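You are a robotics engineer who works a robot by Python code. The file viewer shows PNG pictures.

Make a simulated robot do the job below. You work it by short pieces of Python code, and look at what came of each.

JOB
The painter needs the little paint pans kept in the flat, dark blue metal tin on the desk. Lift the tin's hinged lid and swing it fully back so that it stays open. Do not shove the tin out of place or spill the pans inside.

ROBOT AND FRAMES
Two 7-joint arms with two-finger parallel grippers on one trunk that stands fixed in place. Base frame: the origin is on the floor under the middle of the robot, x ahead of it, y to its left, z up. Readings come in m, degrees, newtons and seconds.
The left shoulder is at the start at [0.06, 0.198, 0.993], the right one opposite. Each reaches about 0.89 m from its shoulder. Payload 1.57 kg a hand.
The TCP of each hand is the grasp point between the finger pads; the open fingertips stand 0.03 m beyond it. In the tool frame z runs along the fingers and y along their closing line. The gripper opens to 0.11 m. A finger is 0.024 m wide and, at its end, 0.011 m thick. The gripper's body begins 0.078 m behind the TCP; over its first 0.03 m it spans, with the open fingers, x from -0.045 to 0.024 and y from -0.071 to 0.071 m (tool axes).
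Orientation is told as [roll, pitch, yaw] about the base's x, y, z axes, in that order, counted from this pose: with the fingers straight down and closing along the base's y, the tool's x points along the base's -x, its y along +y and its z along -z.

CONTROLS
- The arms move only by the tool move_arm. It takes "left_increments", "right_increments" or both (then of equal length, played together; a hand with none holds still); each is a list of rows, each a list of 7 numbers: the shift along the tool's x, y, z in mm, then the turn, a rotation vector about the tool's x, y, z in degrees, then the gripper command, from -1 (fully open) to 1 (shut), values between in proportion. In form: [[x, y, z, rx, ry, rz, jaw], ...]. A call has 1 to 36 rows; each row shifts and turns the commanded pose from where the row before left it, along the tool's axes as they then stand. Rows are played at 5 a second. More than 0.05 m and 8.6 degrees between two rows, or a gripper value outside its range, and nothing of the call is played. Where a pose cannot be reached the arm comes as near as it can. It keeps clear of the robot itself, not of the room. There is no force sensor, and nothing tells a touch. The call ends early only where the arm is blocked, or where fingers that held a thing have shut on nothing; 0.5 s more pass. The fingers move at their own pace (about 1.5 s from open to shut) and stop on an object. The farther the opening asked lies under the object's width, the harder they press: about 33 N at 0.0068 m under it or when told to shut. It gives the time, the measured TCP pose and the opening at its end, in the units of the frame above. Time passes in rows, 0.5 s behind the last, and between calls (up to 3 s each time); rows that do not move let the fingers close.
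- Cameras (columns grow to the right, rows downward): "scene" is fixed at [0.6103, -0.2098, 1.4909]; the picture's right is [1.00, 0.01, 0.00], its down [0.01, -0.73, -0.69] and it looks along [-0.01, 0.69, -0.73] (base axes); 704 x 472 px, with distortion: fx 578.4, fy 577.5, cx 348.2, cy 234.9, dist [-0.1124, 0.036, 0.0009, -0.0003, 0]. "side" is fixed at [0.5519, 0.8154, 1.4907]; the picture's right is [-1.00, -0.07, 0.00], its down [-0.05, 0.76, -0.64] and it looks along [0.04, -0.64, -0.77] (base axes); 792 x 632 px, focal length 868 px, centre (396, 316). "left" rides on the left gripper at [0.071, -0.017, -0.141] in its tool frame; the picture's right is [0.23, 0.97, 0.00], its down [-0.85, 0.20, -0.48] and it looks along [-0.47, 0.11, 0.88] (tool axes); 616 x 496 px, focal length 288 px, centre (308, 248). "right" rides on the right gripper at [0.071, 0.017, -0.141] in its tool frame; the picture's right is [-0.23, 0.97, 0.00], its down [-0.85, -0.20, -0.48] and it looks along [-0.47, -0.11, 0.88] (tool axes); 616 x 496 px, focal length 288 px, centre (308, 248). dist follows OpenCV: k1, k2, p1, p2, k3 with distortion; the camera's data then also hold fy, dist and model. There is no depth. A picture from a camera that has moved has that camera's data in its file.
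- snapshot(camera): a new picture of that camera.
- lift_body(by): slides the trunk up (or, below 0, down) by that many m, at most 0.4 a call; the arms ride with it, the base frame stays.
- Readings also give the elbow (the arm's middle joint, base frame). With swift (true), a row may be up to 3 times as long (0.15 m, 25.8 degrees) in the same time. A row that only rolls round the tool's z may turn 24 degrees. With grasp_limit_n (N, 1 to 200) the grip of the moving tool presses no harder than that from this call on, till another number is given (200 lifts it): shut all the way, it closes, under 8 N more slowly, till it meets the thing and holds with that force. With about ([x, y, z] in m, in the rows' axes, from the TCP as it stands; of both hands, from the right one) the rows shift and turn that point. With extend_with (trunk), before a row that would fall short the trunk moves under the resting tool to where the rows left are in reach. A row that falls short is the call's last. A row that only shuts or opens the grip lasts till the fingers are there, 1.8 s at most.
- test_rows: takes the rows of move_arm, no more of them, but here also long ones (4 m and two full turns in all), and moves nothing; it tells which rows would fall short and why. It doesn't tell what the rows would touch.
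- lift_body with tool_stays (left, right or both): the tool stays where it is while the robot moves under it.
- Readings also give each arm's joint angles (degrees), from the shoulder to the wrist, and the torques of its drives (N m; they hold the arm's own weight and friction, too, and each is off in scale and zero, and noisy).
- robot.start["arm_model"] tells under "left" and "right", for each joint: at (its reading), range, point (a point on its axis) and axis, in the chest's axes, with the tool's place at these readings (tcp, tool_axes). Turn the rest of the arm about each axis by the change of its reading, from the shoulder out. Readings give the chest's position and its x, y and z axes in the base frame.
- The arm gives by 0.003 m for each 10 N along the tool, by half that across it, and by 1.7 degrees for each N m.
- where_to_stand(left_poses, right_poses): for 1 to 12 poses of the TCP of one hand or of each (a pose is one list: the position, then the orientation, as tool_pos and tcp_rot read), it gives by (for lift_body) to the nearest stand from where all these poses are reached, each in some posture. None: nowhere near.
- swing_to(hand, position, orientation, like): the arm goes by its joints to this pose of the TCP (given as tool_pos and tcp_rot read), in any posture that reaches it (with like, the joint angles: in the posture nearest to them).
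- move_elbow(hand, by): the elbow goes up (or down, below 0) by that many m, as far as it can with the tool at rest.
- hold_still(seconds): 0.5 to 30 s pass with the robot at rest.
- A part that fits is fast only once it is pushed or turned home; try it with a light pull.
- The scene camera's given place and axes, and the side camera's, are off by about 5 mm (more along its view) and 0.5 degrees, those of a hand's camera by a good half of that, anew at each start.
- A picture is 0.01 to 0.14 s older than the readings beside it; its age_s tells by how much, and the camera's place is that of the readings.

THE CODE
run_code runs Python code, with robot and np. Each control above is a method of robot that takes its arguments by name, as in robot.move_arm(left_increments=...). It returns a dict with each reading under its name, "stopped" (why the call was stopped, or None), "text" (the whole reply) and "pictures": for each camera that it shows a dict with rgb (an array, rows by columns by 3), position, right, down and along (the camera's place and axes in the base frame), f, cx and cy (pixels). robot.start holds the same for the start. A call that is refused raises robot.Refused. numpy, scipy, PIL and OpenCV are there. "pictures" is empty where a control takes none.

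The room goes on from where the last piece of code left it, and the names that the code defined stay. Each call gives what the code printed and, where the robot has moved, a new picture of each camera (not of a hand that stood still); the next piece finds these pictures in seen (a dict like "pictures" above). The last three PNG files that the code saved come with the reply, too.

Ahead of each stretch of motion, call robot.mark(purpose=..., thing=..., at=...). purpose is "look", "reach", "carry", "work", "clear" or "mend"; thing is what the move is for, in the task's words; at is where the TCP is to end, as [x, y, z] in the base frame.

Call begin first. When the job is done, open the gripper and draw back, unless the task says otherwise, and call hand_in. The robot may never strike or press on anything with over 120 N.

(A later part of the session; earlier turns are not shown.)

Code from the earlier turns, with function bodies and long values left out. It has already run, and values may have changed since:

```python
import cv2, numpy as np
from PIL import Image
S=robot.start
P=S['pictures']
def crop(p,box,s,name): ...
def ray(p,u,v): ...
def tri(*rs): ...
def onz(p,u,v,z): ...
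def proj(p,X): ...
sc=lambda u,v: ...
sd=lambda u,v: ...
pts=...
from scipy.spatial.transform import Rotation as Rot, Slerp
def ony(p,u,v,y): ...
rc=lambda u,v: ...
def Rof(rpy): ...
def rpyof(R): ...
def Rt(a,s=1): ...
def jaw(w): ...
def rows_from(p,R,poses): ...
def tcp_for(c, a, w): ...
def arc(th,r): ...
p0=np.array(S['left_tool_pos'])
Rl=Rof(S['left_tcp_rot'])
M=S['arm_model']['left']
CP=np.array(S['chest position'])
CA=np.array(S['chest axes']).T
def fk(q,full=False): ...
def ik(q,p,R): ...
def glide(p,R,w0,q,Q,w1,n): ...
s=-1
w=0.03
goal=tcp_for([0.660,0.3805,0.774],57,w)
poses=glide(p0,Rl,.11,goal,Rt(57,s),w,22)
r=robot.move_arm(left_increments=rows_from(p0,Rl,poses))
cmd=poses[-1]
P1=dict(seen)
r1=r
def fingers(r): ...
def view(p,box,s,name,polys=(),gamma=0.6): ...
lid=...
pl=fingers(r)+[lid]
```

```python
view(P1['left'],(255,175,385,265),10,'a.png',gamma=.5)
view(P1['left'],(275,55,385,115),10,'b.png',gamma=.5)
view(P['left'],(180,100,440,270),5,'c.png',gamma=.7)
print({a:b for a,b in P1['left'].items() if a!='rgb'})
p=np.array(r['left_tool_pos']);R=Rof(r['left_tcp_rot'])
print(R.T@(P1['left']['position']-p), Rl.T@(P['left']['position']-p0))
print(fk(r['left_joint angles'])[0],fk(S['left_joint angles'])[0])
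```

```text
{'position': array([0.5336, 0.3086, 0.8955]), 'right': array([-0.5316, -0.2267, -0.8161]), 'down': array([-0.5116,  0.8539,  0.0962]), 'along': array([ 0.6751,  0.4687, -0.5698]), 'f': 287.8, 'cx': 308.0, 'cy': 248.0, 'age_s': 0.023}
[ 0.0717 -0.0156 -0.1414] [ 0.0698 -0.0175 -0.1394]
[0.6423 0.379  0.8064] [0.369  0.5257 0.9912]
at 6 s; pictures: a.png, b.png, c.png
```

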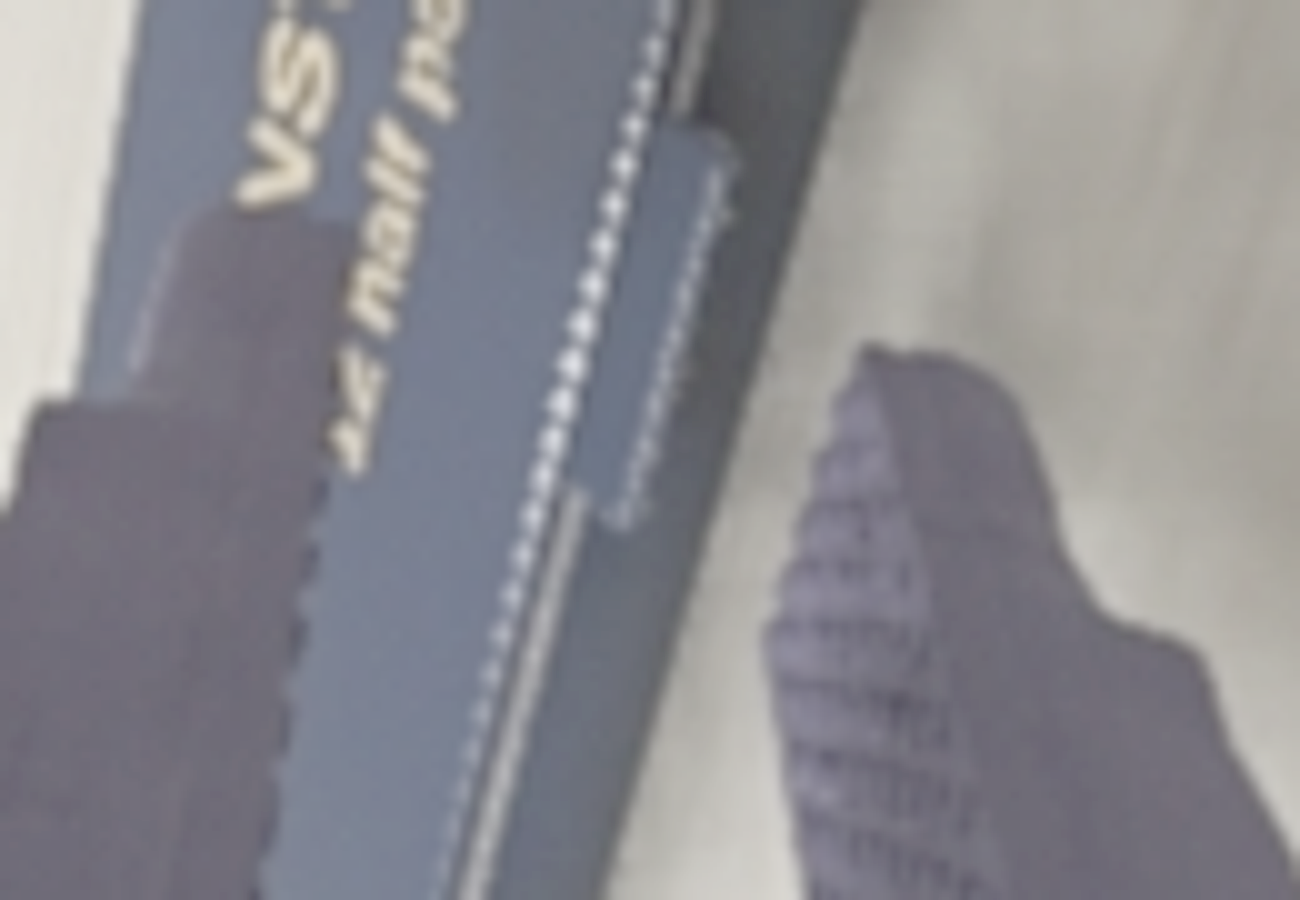

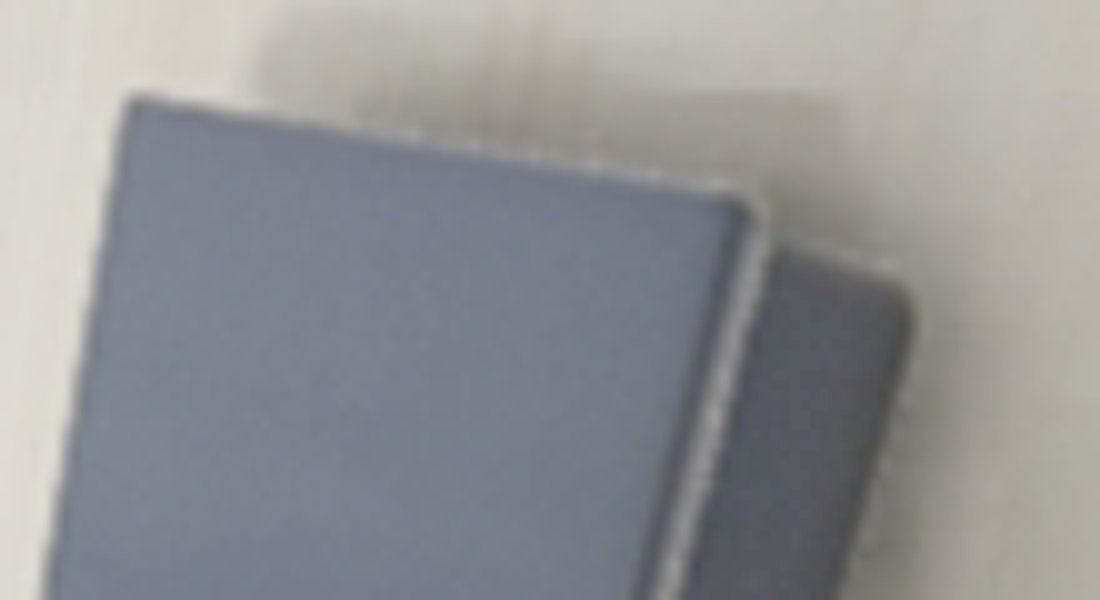

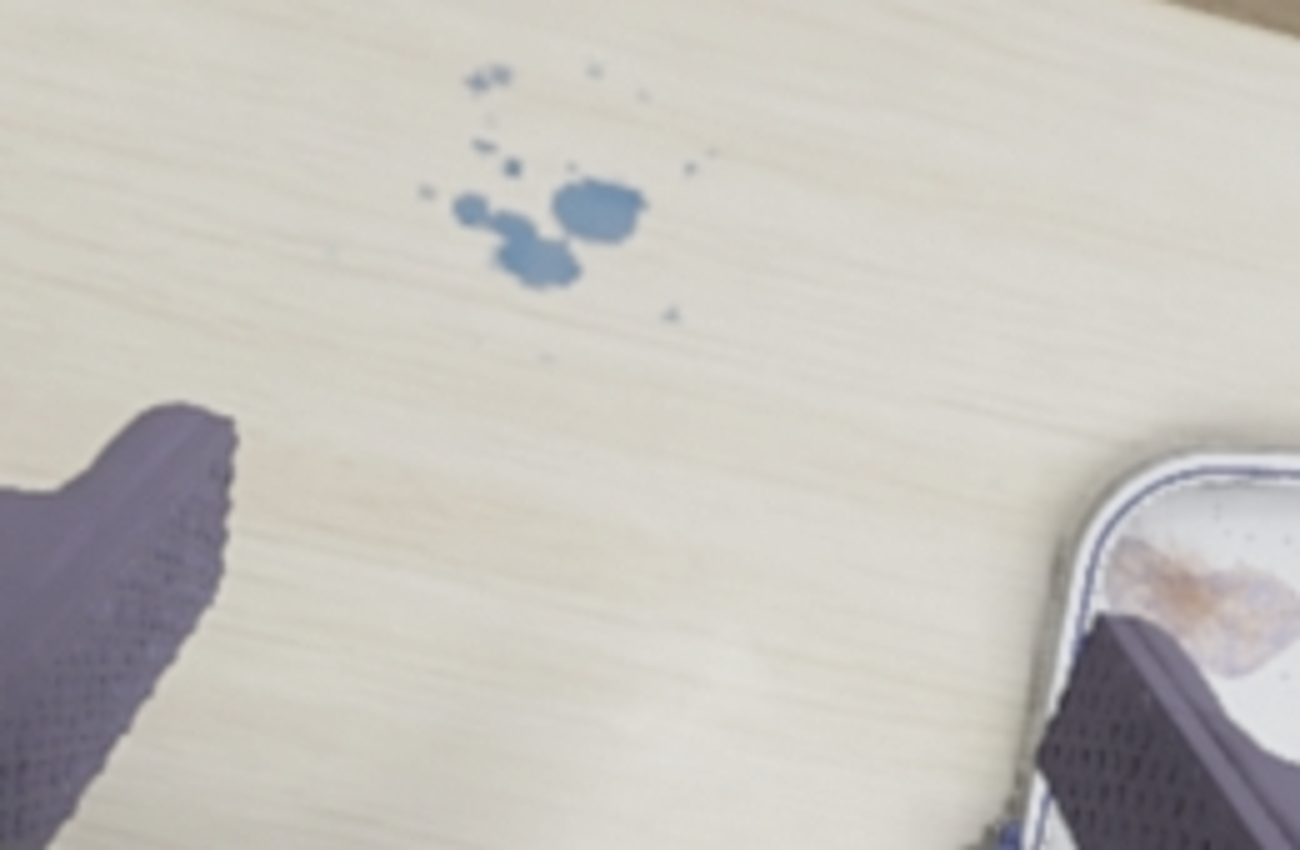

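```python
from scipy.optimize import least_squares
def px(box,s): return lambda u,v:(box[0]+u/s-.5,box[1]+v/s-.5)
A=px((350,230),9);B=px((260,390),10);C=px((255,175),10);D=px((275,55),10);E=px((180,100),5);F=px((240,50),5)
G=px((140,20),7);Hh=px((660,420),5)
camR_t=Rl.T@np.stack([P['left'][k] for k in('right','down','along')],1);cam_t=np.array([.071,-.017,-.141])
def adj(p,e):
    Rc=np.stack([p[k] for k in('right','down','along')],1);q=dict(p)
    q['position']=p['position']+Rc@e[:3];Rc=Rc@Rot.from_rotvec(e[3:]).as_matrix()
    q['right'],q['down'],q['along']=Rc.T;return q
def handcam(p,R,e,base=None):
    q=dict(base or P['left']);q['position']=p+R@cam_t;q['right'],q['down'],q['along']=(R@camR_t).T;return adj(q,e)
d5=np.radians(.5);d3=np.radians(.3);d2=np.radians(.15)
names='x0 y0 zt yaw D Ly tl tdz ztab inset L hw go'.split()
mu=np.r_[np.zeros(30),.688,.3805,.77,0,.076,.17,.008,.001,.75,.0015,.03,.012,0]
sg=np.r_[[.004,.004,.008,d5,d5,d5]*2,.003,.003,.004,d3,d3,d3,[.0008]*3,[d2]*3,[.001]*3,[d2]*3,.02,.02,.02,.05,.005,.005,.003,.001,.02,.001,.001,.0005,.0007]
p1=(np.array(r1['left_tool_pos'])+goal)/2;R1=Rt(56.9,-1)
def model(x,ret=False):
    v=mu+sg*x[:len(mu)];x0,y0,zt,yaw,Dp,Ly,tl,tdz,ztab,ins,L,hw,go=v[30:]
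    cs=adj(P['scene'],v[:6]);cd=adj(P['side'],v[6:12])
    pa=p1+v[18:21];Ra=R1@Rot.from_rotvec(v[21:24]).as_matrix();pb=p0+v[24:27];Rb=Rl@Rot.from_rotvec(v[27:30]).as_matrix()
    c1=handcam(pa,Ra,v[12:18]);c0=handcam(pb,Rb,v[12:18])
    Rz=Rot.from_euler('z',yaw).as_matrix();T=lambda a,b,c:np.array([x0,y0,zt])+Rz@[a,b,c]
    K={'front,y+':T(0,Ly/2,0),'back,y+':T(Dp,Ly/2,0),'front,y-':T(0,-Ly/2,0),'back,y-':T(Dp,-Ly/2,0),'tab y+':T(-tl,.015,-tdz),'tab y-':T(-tl,-.015,-tdz)}
    o=[]
    for k,(a,b) in pts.items(): o+=[(cs,K[k],sc(*a),.5),(cd,K[k],sd(*b),.6)]
    o+=[(c1,K['back,y-'],D(127,97),.6),(c1,K['front,y-'],D(738,195),.8),(c1,K['tab y-'],C(728,135),1),(c1,K['tab y+'],C(613,525),1),(c1,K['front,y+'],F(255,1210),2)]
    f1=lambda sx,sy:pa+Ra@[sx*hw,sy*(.0153+go),L];f0=lambda sx,sy:pb+Rb@[sx*hw,sy*(.055+go),L]
    o+=[(cs,f1(-1,1),A(296,363),.5),(cs,f1(1,1),A(299,464),.7),(cs,f1(1,-1),A(410,360),.7),
        (cd,f1(1,1),B(626,436),.6),(cd,f1(-1,1),B(595,642),.6),(cd,f1(-1,-1),B(380,479),.8),
        (c1,f1(1,1),C(860,345),.8),(c1,f1(-1,1),C(760,645),1),(c1,f1(1,-1),C(365,225),1),
        (c0,f0(1,-1),E(238,418),.8),(c0,f0(-1,-1),E(222,595),1.2),(c0,f0(1,1),E(1098,613),.8),(c0,f0(-1,1),E(1035,762),1),
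        (cs,f0(1,1),G(430,587),1),(cs,f0(-1,1),G(533,588),1),(cd,f0(-1,1),Hh(195,850),1.5)]
    bl=np.array([.3546+x[-2]*.01,.5115+x[-1]*.01,ztab])
    o+=[(c0,bl,E(598,211),.6),(cs,bl,(212,225),1),(cd,bl,(651,606),1)]
    res=[(proj(c,X)[0]-uv)/s_ for c,X,uv,s_ in o]
    def line(c,X1,X2,uv,s_):
        a,b=proj(c,np.array([X1,X2]));d=(b-a)/np.linalg.norm(b-a);e=np.array(uv)-a;return [(d[0]*e[1]-d[1]*e[0])/s_]
    h=ztab-zt
    for uv in (C(865,0),C(605,890),D(915,330)): res.append(line(c1,T(ins,-.08,h),T(ins,.08,h),uv,.8))
    res.append(line(cs,T(0,-Ly/2+ins,h),T(Dp,-Ly/2+ins,h),sc(400,825),.5))
    res.append(line(cd,T(0,Ly/2-ins,h),T(Dp,Ly/2-ins,h),sd(320,911),.6))
    if ret: return v,res,cs,cd,np.array([f1(0,1),f1(0,-1)])
    return np.r_[np.concatenate(res),x[:len(mu)]]
sol=least_squares(model,np.zeros(len(mu)+2))
v,res,cs,cd,ft=model(sol.x,True)
sd_=np.sqrt(np.diag(np.linalg.inv(sol.jac.T@sol.jac)))[:len(mu)]*sg
for n,a,b in zip(names,v[30:],sd_[30:]):print(n,round(a,4),round(b,4))
print(v[:30].reshape(5,6));print(np.concatenate(res).round(1));print(ft)
```

```text
x0 0.6916 0.0011
y0 0.3803 0.0008
zt 0.7692 0.0011
yaw 0.0031 0.0036
D 0.076 0.0005
Ly 0.17 0.0007
tl 0.0082 0.0004
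tdz 0.001 0.0005
ztab 0.7506 0.0014
inset 0.0011 0.0007
L 0.0297 0.0009
hw 0.0115 0.0002
go 0.0008 0.0003
[[ 0.0015  0.0004 -0.0012 -0.0016 -0.0014 -0.008 ]
 [-0.0016 -0.0015  0.0022 -0.0022 -0.0053  0.0017]
 [-0.0023  0.0002 -0.0023 -0.0018 -0.0005 -0.0011]
 [-0.0004 -0.0002  0.     -0.0004  0.     -0.0005]
 [ 0.0004  0.0004 -0.0001 -0.0001 -0.0003  0.    ]]
[-0.7  0.2 -0.4  0.1 -0.5  0.2 -0.2 -0.2  0.1  0.  -0.4 -0.1  0.6  0.4
  0.5  0.2 -0.   0.1 -0.3 -0.   0.3 -0.6 -0.2 -0.4 -0.1 -0.3 -0.3  0.1
 -0.2  1.1  1.   0.1  0.4  1.   0.2 -0.4  0.1 -0.5 -0.1  0.7 -0.   0.3
  0.2  0.5  0.8  0.5 -0.1 -0.6  0.2  0.9 -0.1  0.4 -0.1 -0.1 -0.3 -1.1
 -0.3 -0.5 -0.3 -0.3  0.2  0.1 -0.6  0.   0.  -0.3 -0.   0.1  0.3 -0.2
  0.3 -0.1  0.   0.3  0.3  0.  -0.6]
[[0.6589 0.3802 0.7744]
 [0.6765 0.3802 0.8013]]
at 6 s; pictures: none, as the robot has not moved
```

```python
Y=0.3803
def run(poses,purpose,thing="the tin's hinged lid"):
    global cmd,r
    robot.mark(purpose=purpose,thing=thing,at=[float(x) for x in poses[-1][0]])
    r=robot.move_arm(left_increments=rows_from(cmd[0],cmd[1],poses))
    cmd=poses[-1]
    print(r['stopped'],r['left_tool_pos'],r['left_tcp_rot'],r['left_width'],'cmd',cmd[0],rpyof(cmd[1]));print(r['left_joint angles'],r['left_joint torques'])
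way=[(.663,.7715),(.668,.7675),(.673,.7643),(.678,.7624),(.683,.7617),(.687,.7616),(.6895,.7616)]
run([(tcp_for([x,Y,z],57,w),Rt(57,-1),w) for x,z in way],"reach")
print(r['pictures'].keys())
def shots():
    return {k:robot.snapshot(camera=k)['pictures'][k] for k in('scene','side','left')}
P2=shots()
view(P2['scene'],(350,230,470,340),8,'a.png')
view(P2['side'],(260,390,360,480),9,'b.png')
view(P2['left'],(250,150,420,290),6,'c.png',gamma=.5)
```

```text
None [0.6733, 0.3786, 0.7915] [-57.4, 0.0, 90.0] 0.0309 cmd [0.6725 0.3803 0.7905] [-57.   0.  90.]
[28.7, 35.3, 4.1, 104.8, 151.5, 21.0, -95.3] [-6.32, -15.59, 1.86, -3.71, -0.08, 1.28, -0.07]
dict_keys([])
at 7 s; pictures: scene, left, side, a.png, b.png, c.png
```

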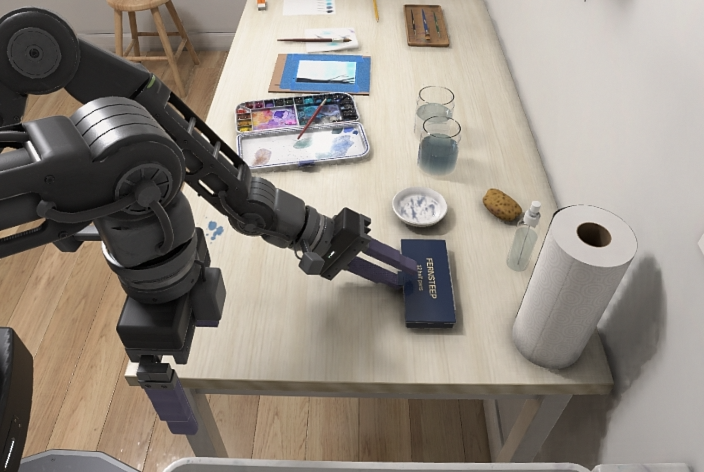

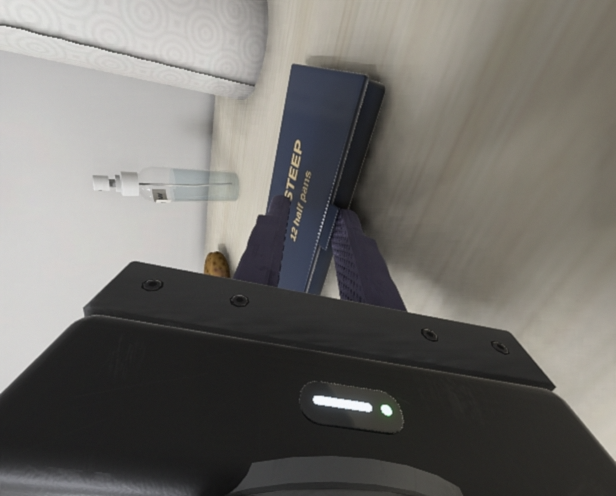

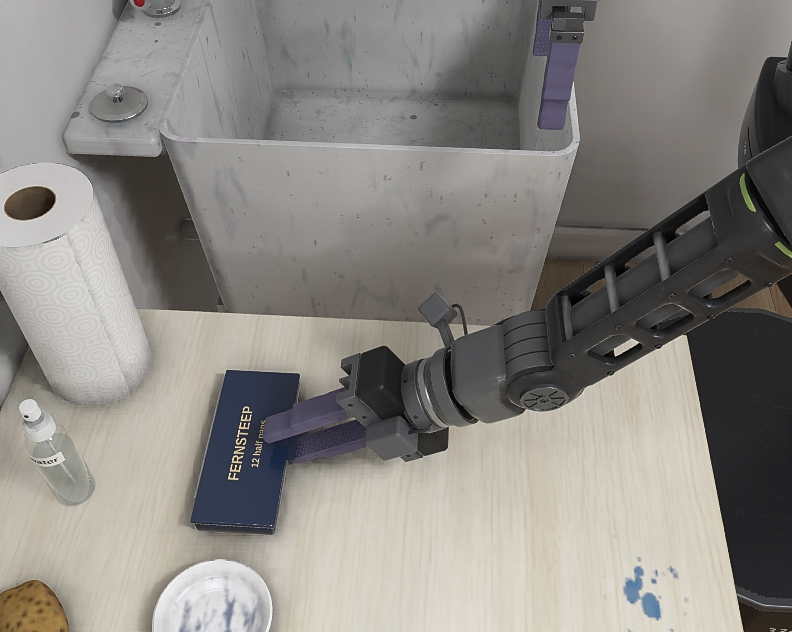

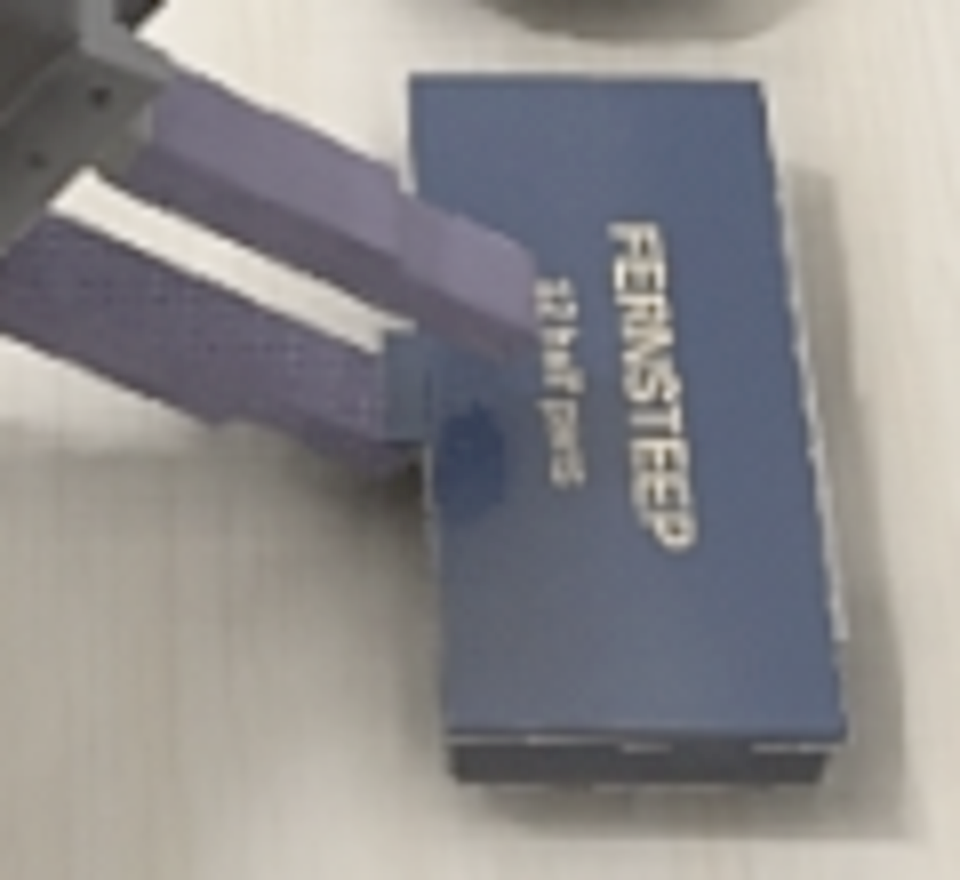

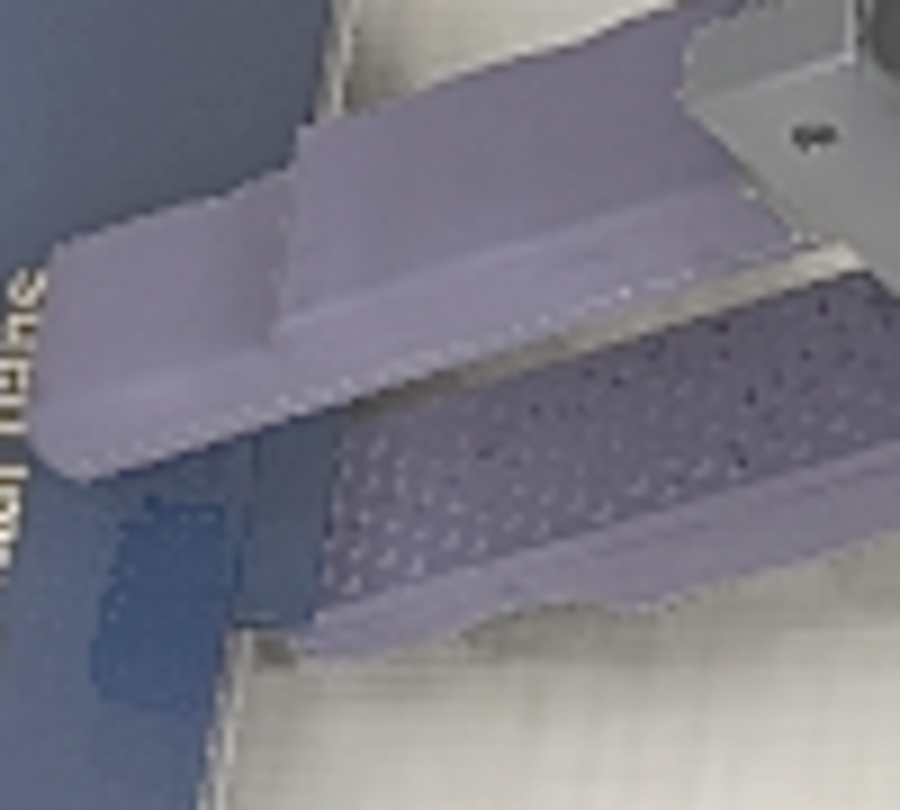

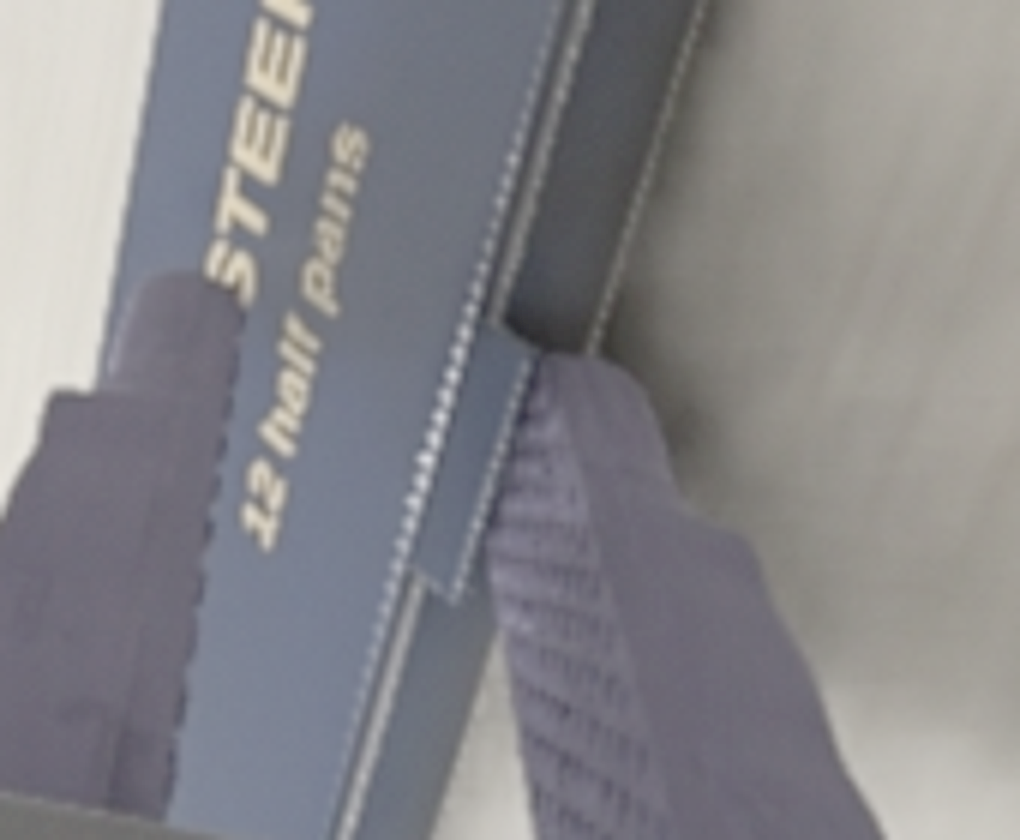

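```python
H=np.array([0.7686,Y,0.7665]);RT=0.0852
poses=[]
for th in (0,1.2,3,5,7.5,10,13,16,18):
    poses.append((tcp_for(arc(th,RT)+(0.0072+0.00005*th)*Rt(57)[:,2],57,w),Rt(57,-1),w))
run(poses,"work")
P3=shots()
view(P3['scene'],(350,215,480,340),7,'a.png')
view(P3['side'],(170,330,370,550),4,'b.png')
view(P3['left'],(230,40,450,300),4,'c.png',gamma=.5)
```

```text
None [0.6778, 0.3802, 0.8183] [-57.3, 0.0, 90.0] 0.0309 cmd [0.6774 0.3803 0.8173] [-57.   0.  90.]
[26.2, 32.1, 2.6, 104.6, 148.8, 17.9, -90.7] [-5.86, -15.51, 2.17, -4.62, -0.14, 1.15, 0.02]
at 10 s; pictures: scene, left, side, a.png, b.png, c.png
```

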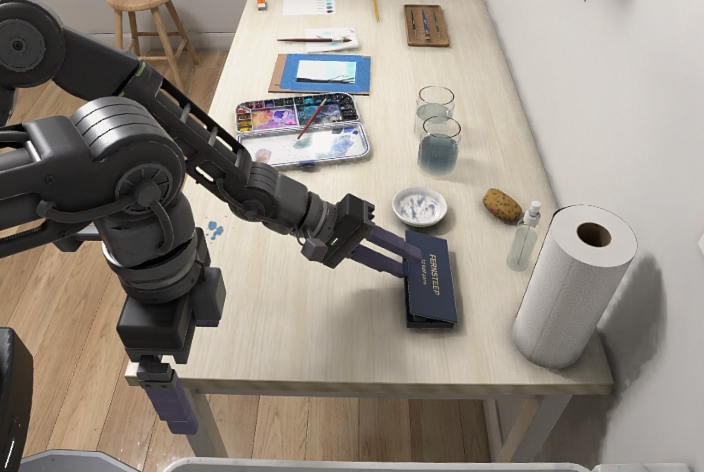

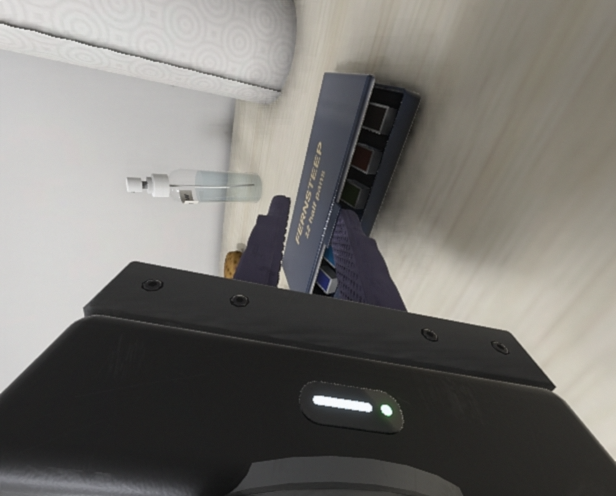

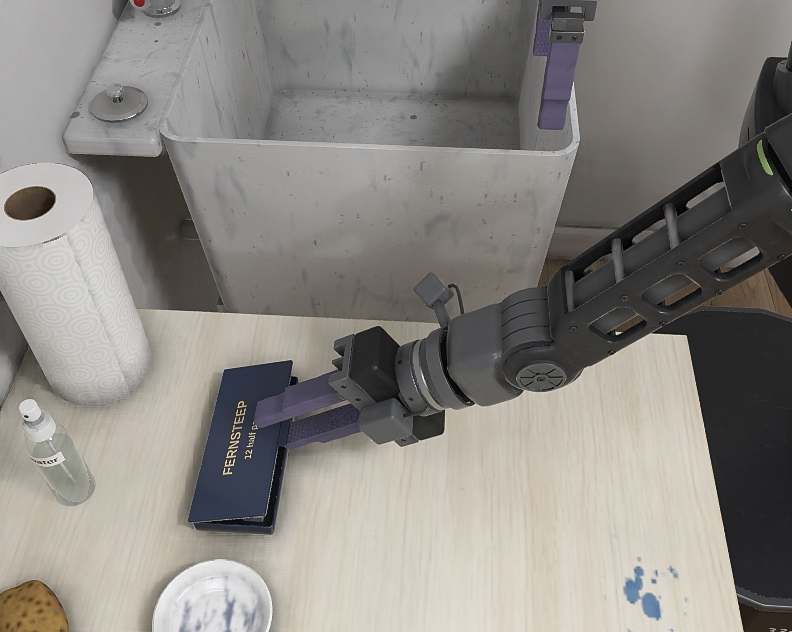

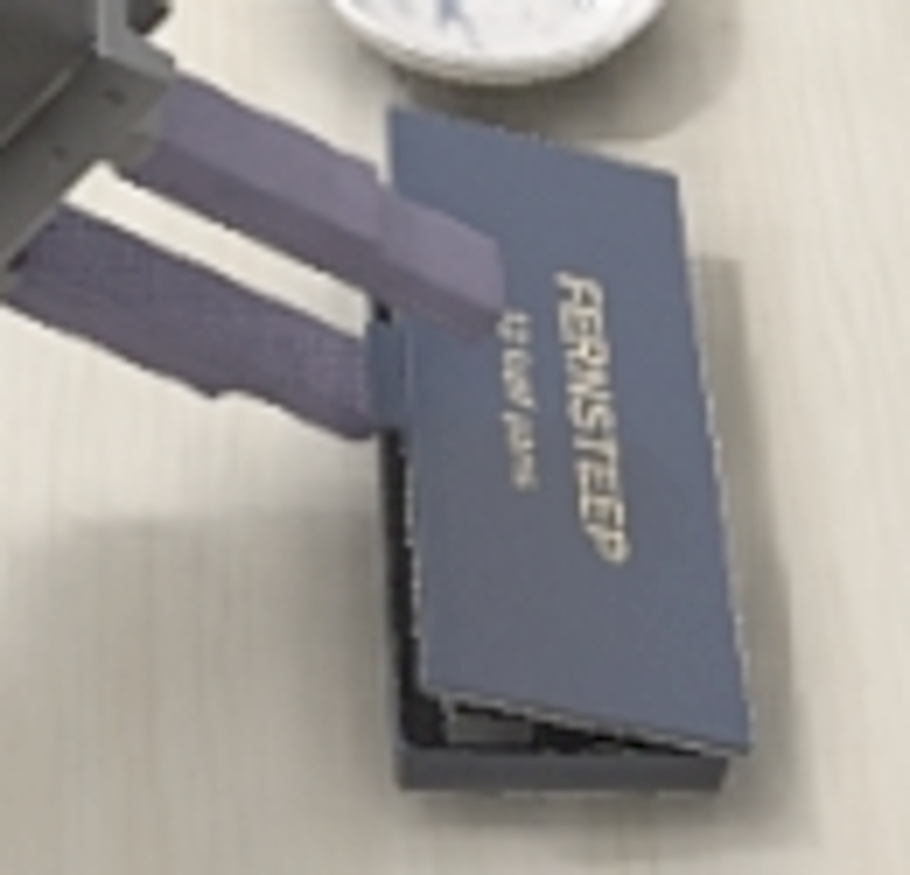

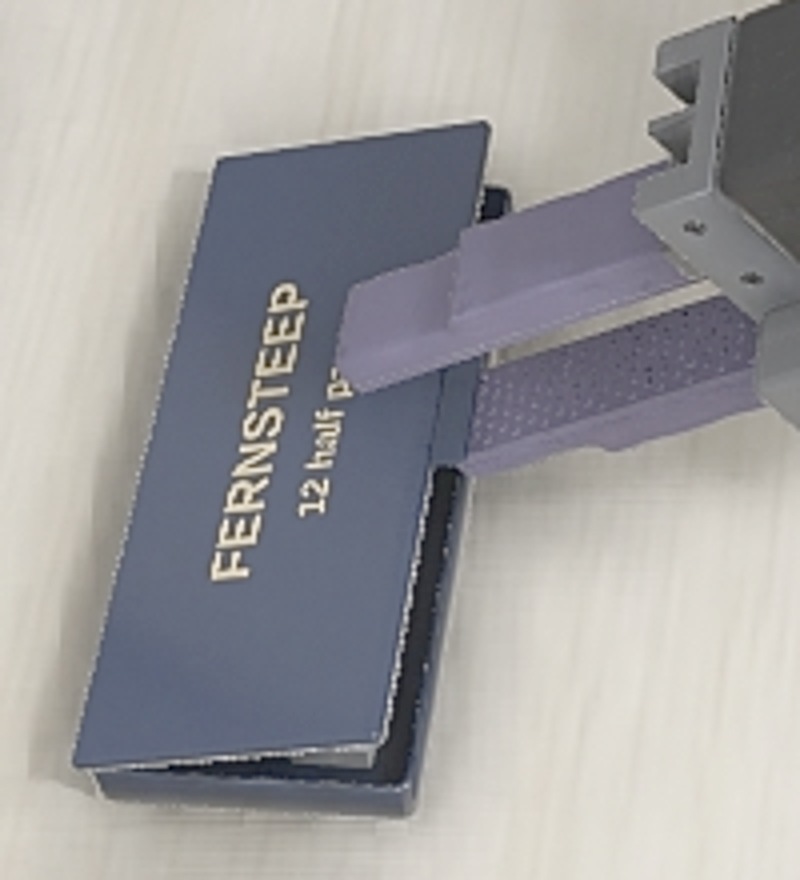

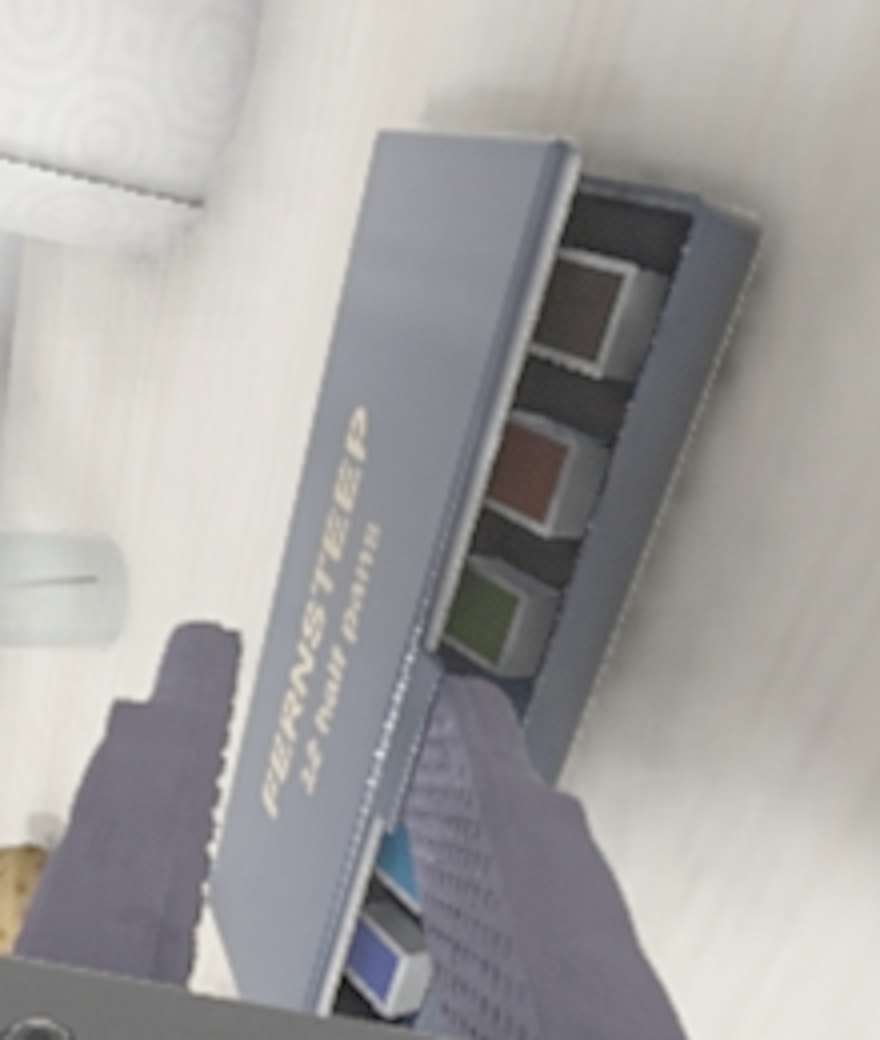

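```python
def tr2(a,b): return tri(ray(cs,*a),ray(cd,*b))
for k,(a,b) in pts.items(): print('closed',k,*tr2(sc(*a),sd(*b)))
A=px((350,215),7);B=px((170,330),4)
for k,a,b in [('front y+',(389,106),(380,738)),('back y+',(677,177),(74,763)),('front y-',(422,685),(487,121)),('back y-',(750,745),(219,158))]:
    print(k,*tr2(A(*a),B(*b)))
from scipy.interpolate import PchipInterpolator as PC
aa=PC([18,28,60,90,125],[57,54,42,37,38]);LL=PC([18,30,50,85,125],[.0081,.0145,.018,.030,.032])
def lidpose(th,a=None,L=None,ww=None):
    a=float(aa(th)) if a is None else a;L=float(LL(th)) if L is None else L;ww=ww or w
    c=arc(th,RT)+L*Rt(a)[:,2] if th+a<90 else arc(th,RT-L)
    return tcp_for(c,a,ww),Rt(a,-1),ww
ths=[20,23,26.5,30,34,38,43,48,53,58,63,68,73,78,83,87,91,94,96]
poses=[lidpose(t) for t in ths+[105,115,125]]
print(robot.test_rows(left_increments=rows_from(cmd[0],cmd[1],poses))['text'])
q=r['left_joint angles']
for t,(a,Q,_) in zip(ths+[105,115,125],poses):
    q,e=ik(q,a,Q);print(t,a,q.round(0))
```

```text
closed front,y+ [0.6916 0.4652 0.7693] [0.00041738171359663364, 0.00041738171359659293]
closed back,y+ [0.7675 0.4656 0.7692] [0.0002762217784699182, 0.0002762217784697298]
closed front,y- [0.6918 0.2952 0.7691] [8.796758072195711e-05, 8.796758072164453e-05]
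closed back,y- [0.7678 0.2956 0.7695] [0.00036202487056234765, 0.0003620248705623751]
closed tab y+ [0.6833 0.3952 0.7682] [9.588982018476363e-05, 9.58898201845008e-05]
closed tab y- [0.6834 0.3651 0.7676] [8.903403436102897e-05, 8.903403436104053e-05]
front y+ [0.6973 0.4655 0.7919] [0.0004112422081272024, 0.00041124220812702704]
back y+ [0.7699 0.4649 0.7693] [0.00018228825464788095, 0.00018228825464762743]
front y- [0.6973 0.2953 0.7916] [0.0006659266730486286, 0.0006659266730486758]
back y- [0.7695 0.2957 0.7705] [5.8125295229843925e-05, 5.8125295229667614e-05]
every row is in reach
20 [0.6797 0.3803 0.8195] [ 26.  33.   3. 103. 148.  16. -90.]
23 [0.6832 0.3803 0.8227] [ 26.  32.   4. 102. 148.  14. -90.]
26.5 [0.6874 0.3803 0.8265] [ 26.  32.   4. 101. 148.  11. -89.]
30 [0.6913 0.3803 0.8304] [ 26.  33.   5.  99. 147.   8. -88.]
34 [0.6958 0.3803 0.8349] [ 27.  33.   7.  97. 146.   4. -88.]
38 [0.7004 0.3803 0.8394] [ 27.  33.   9.  95. 146.   0. -88.]
43 [0.7063 0.3803 0.8444] [ 28.  34.  11.  92. 146.  -5. -88.]
48 [0.7122 0.3803 0.8484] [ 28.  35.  13.  89. 146. -10. -88.]
53 [0.7186 0.3803 0.8515] [ 28.  36.  14.  85. 146. -14. -89.]
58 [0.7251 0.3803 0.8536] [ 28.  37.  15.  82. 147. -18. -90.]
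63 [0.7317 0.3803 0.8547] [ 27.  39.  15.  78. 147. -21. -90.]
68 [0.7381 0.3803 0.8551] [ 27.  40.  16.  75. 147. -24. -91.]
73 [0.7443 0.3803 0.855 ] [ 26.  42.  16.  72. 148. -27. -91.]
78 [0.7501 0.3803 0.8547] [ 25.  44.  16.  69. 148. -29. -92.]
83 [0.7555 0.3803 0.8545] [ 25.  45.  17.  66. 148. -31. -92.]
87 [0.7596 0.3803 0.8544] [ 25.  46.  17.  64. 148. -33. -93.]
91 [0.7635 0.3803 0.8542] [ 24.  47.  17.  62. 148. -33. -93.]
94 [0.7663 0.3803 0.8538] [ 24.  48.  17.  61. 148. -34. -93.]
96 [0.7682 0.3803 0.8535] [ 24.  49.  17.  60. 148. -34. -94.]
105 [0.7764 0.3803 0.8514] [ 24.  51.  17.  57. 148. -35. -94.]
115 [0.7849 0.3803 0.8478] [ 23.  53.  17.  53. 148. -36. -95.]
125 [0.7925 0.3803 0.843 ] [ 23.  55.  18.  51. 148. -36. -96.]
at 10 s; pictures: scene, side
```

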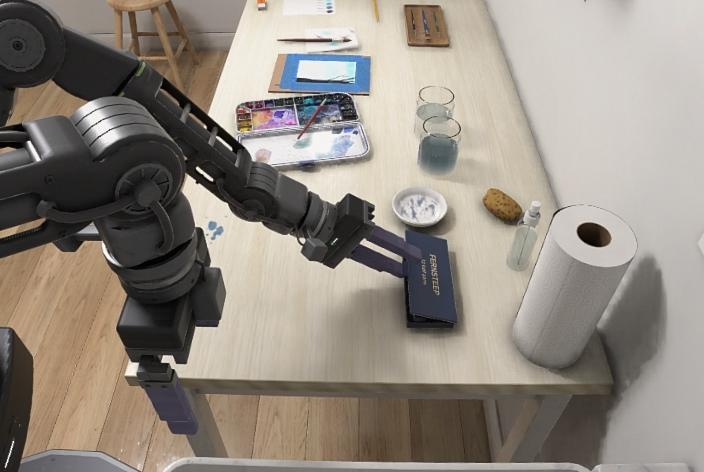

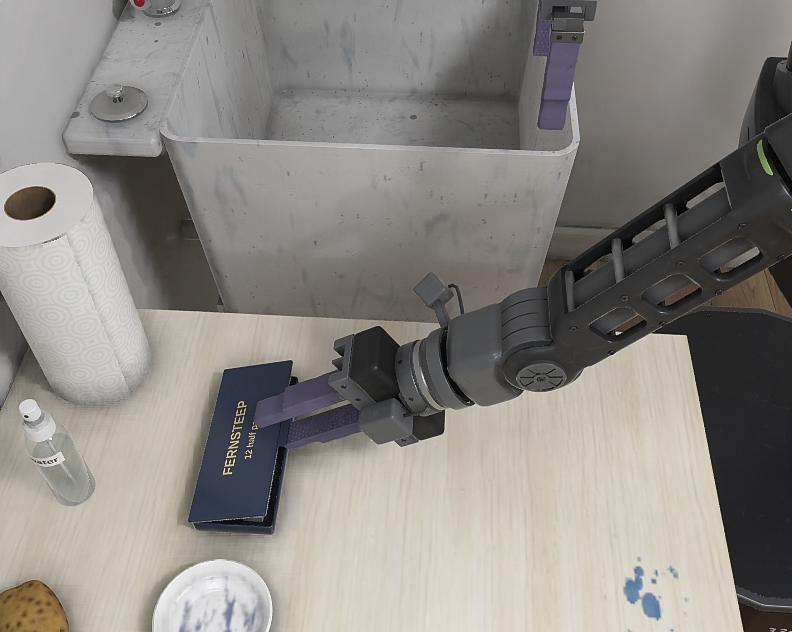

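```python
run([lidpose(t) for t in ths],"work")
P4=shots()
view(P4['scene'],(380,185,510,340),6,'a.png')
view(P4['side'],(140,310,340,550),4,'b.png')
view(P4['left'],(220,20,500,300),4,'c.png',gamma=.6)
```

```text
None [0.7688, 0.3813, 0.8568] [-37.4, 0.1, 89.9] 0.0309 cmd [0.7682 0.3803 0.8535] [-37.005   0.     90.   ]
[26.9, 48.6, 22.4, 60.9, 142.2, -34.8, -90.7] [-7.29, -18.62, 3.66, -5.22, -0.02, 0.84, -0.07]
at 14 s; pictures: scene, left, side, a.png, b.png, c.png
```

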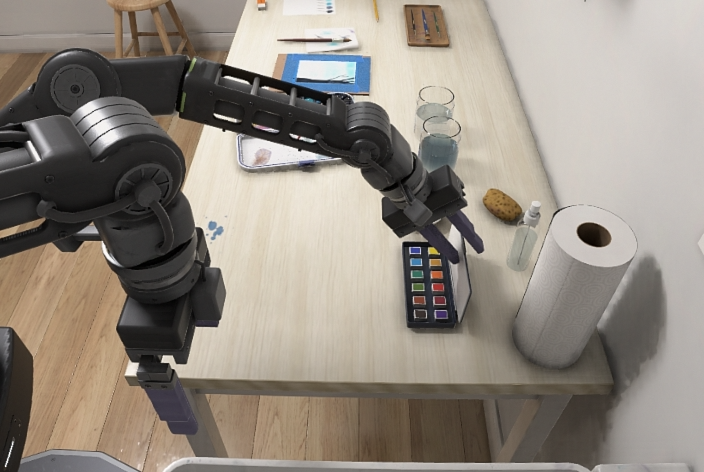

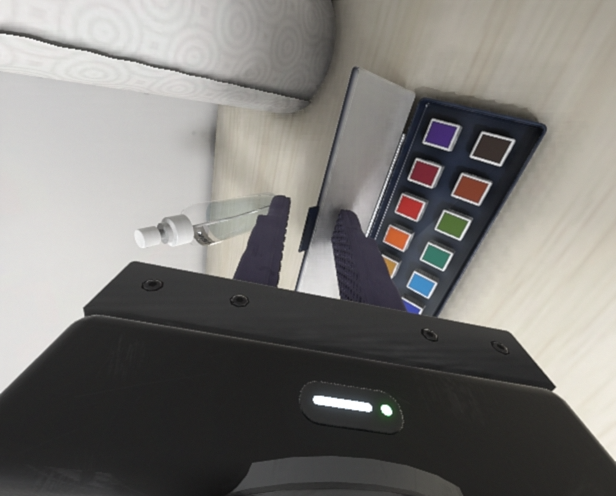

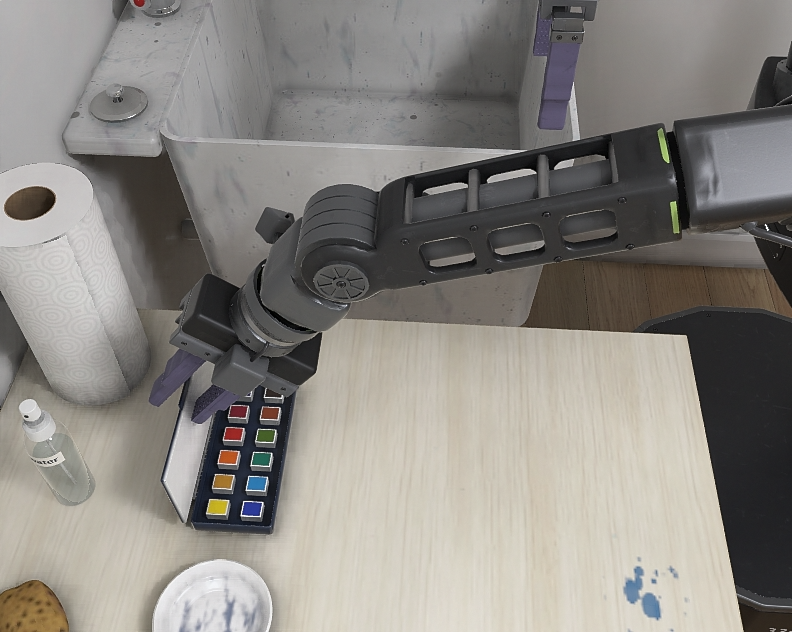

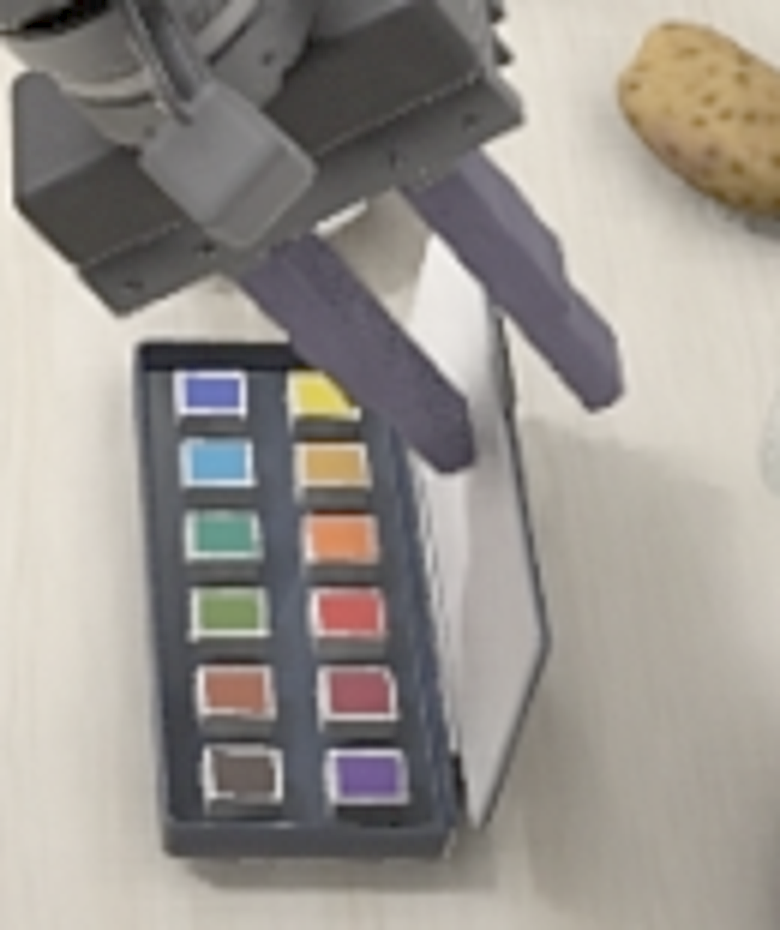

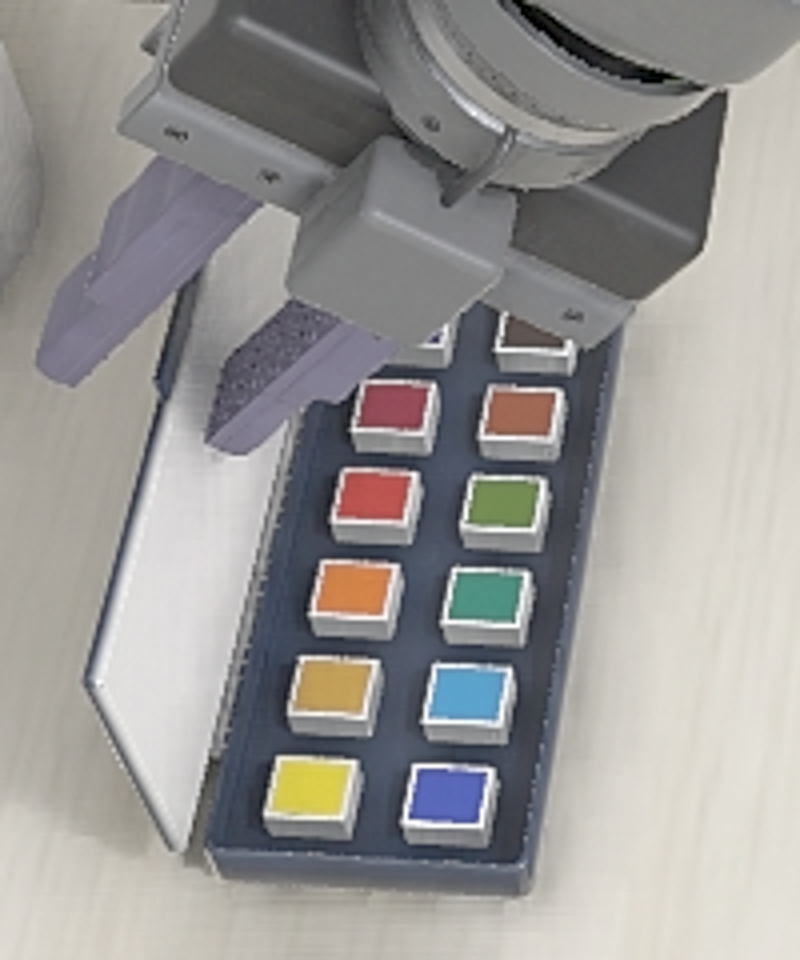

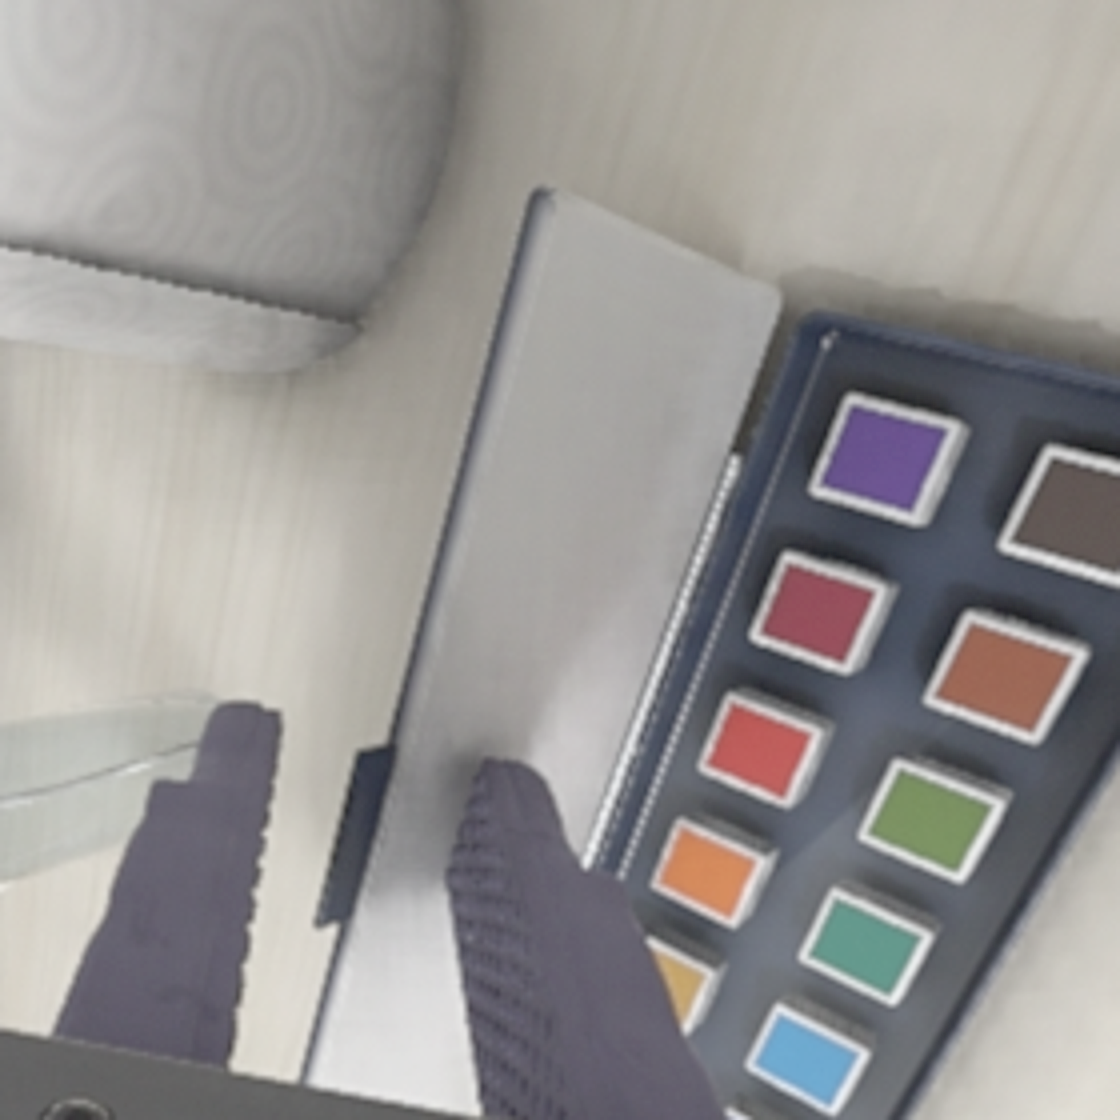

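```python
A=px((380,185),6);B=px((140,310),4)
print('scene y- front',ony(cs,*A(551,640),.2953),'back',ony(cs,*A(481,828),.2953))
print('side y+ front',ony(cd,*B(85,682),.4653),'back',ony(cd,*B(172,852),.4653))
print('tri',tr2(A(437,232),B(90,682)))
print('base bottom now',ony(cs,*A(168,856),.2965),ony(cs,*A(442,858),.2965),' start',ony(cs,*sc(215,825),.2965),ony(cs,*sc(583,825),.2965))
def strip(Ps,cam,box,s,name):
    ims=[]
    for p in Ps:
        im=Image.fromarray(np.asarray(p[cam]['rgb'],dtype=np.uint8)).crop(box);ims.append(np.array(im.resize((im.width*s,im.height*s),Image.BICUBIC)))
    Image.fromarray(((np.vstack(ims)/255.)**.6*255).astype(np.uint8)).save(name)
strip([P,P3,P4],'side',(175,510,290,545),9,'a.png')
```

```text
scene y- front [0.7799 0.2953 0.8446] back [0.7747 0.2953 0.7671]
side y+ front [0.7788 0.4653 0.8424] back [0.7755 0.4653 0.7649]
tri (array([0.7783, 0.455 , 0.8223]), [0.006037111393740753, 0.006037111393740669])
base bottom now [0.6966 0.2965 0.751 ] [0.767  0.2965 0.7518]  start [0.695  0.2965 0.7497] [0.7658 0.2965 0.7514]
at 14 s; pictures: a.png
```

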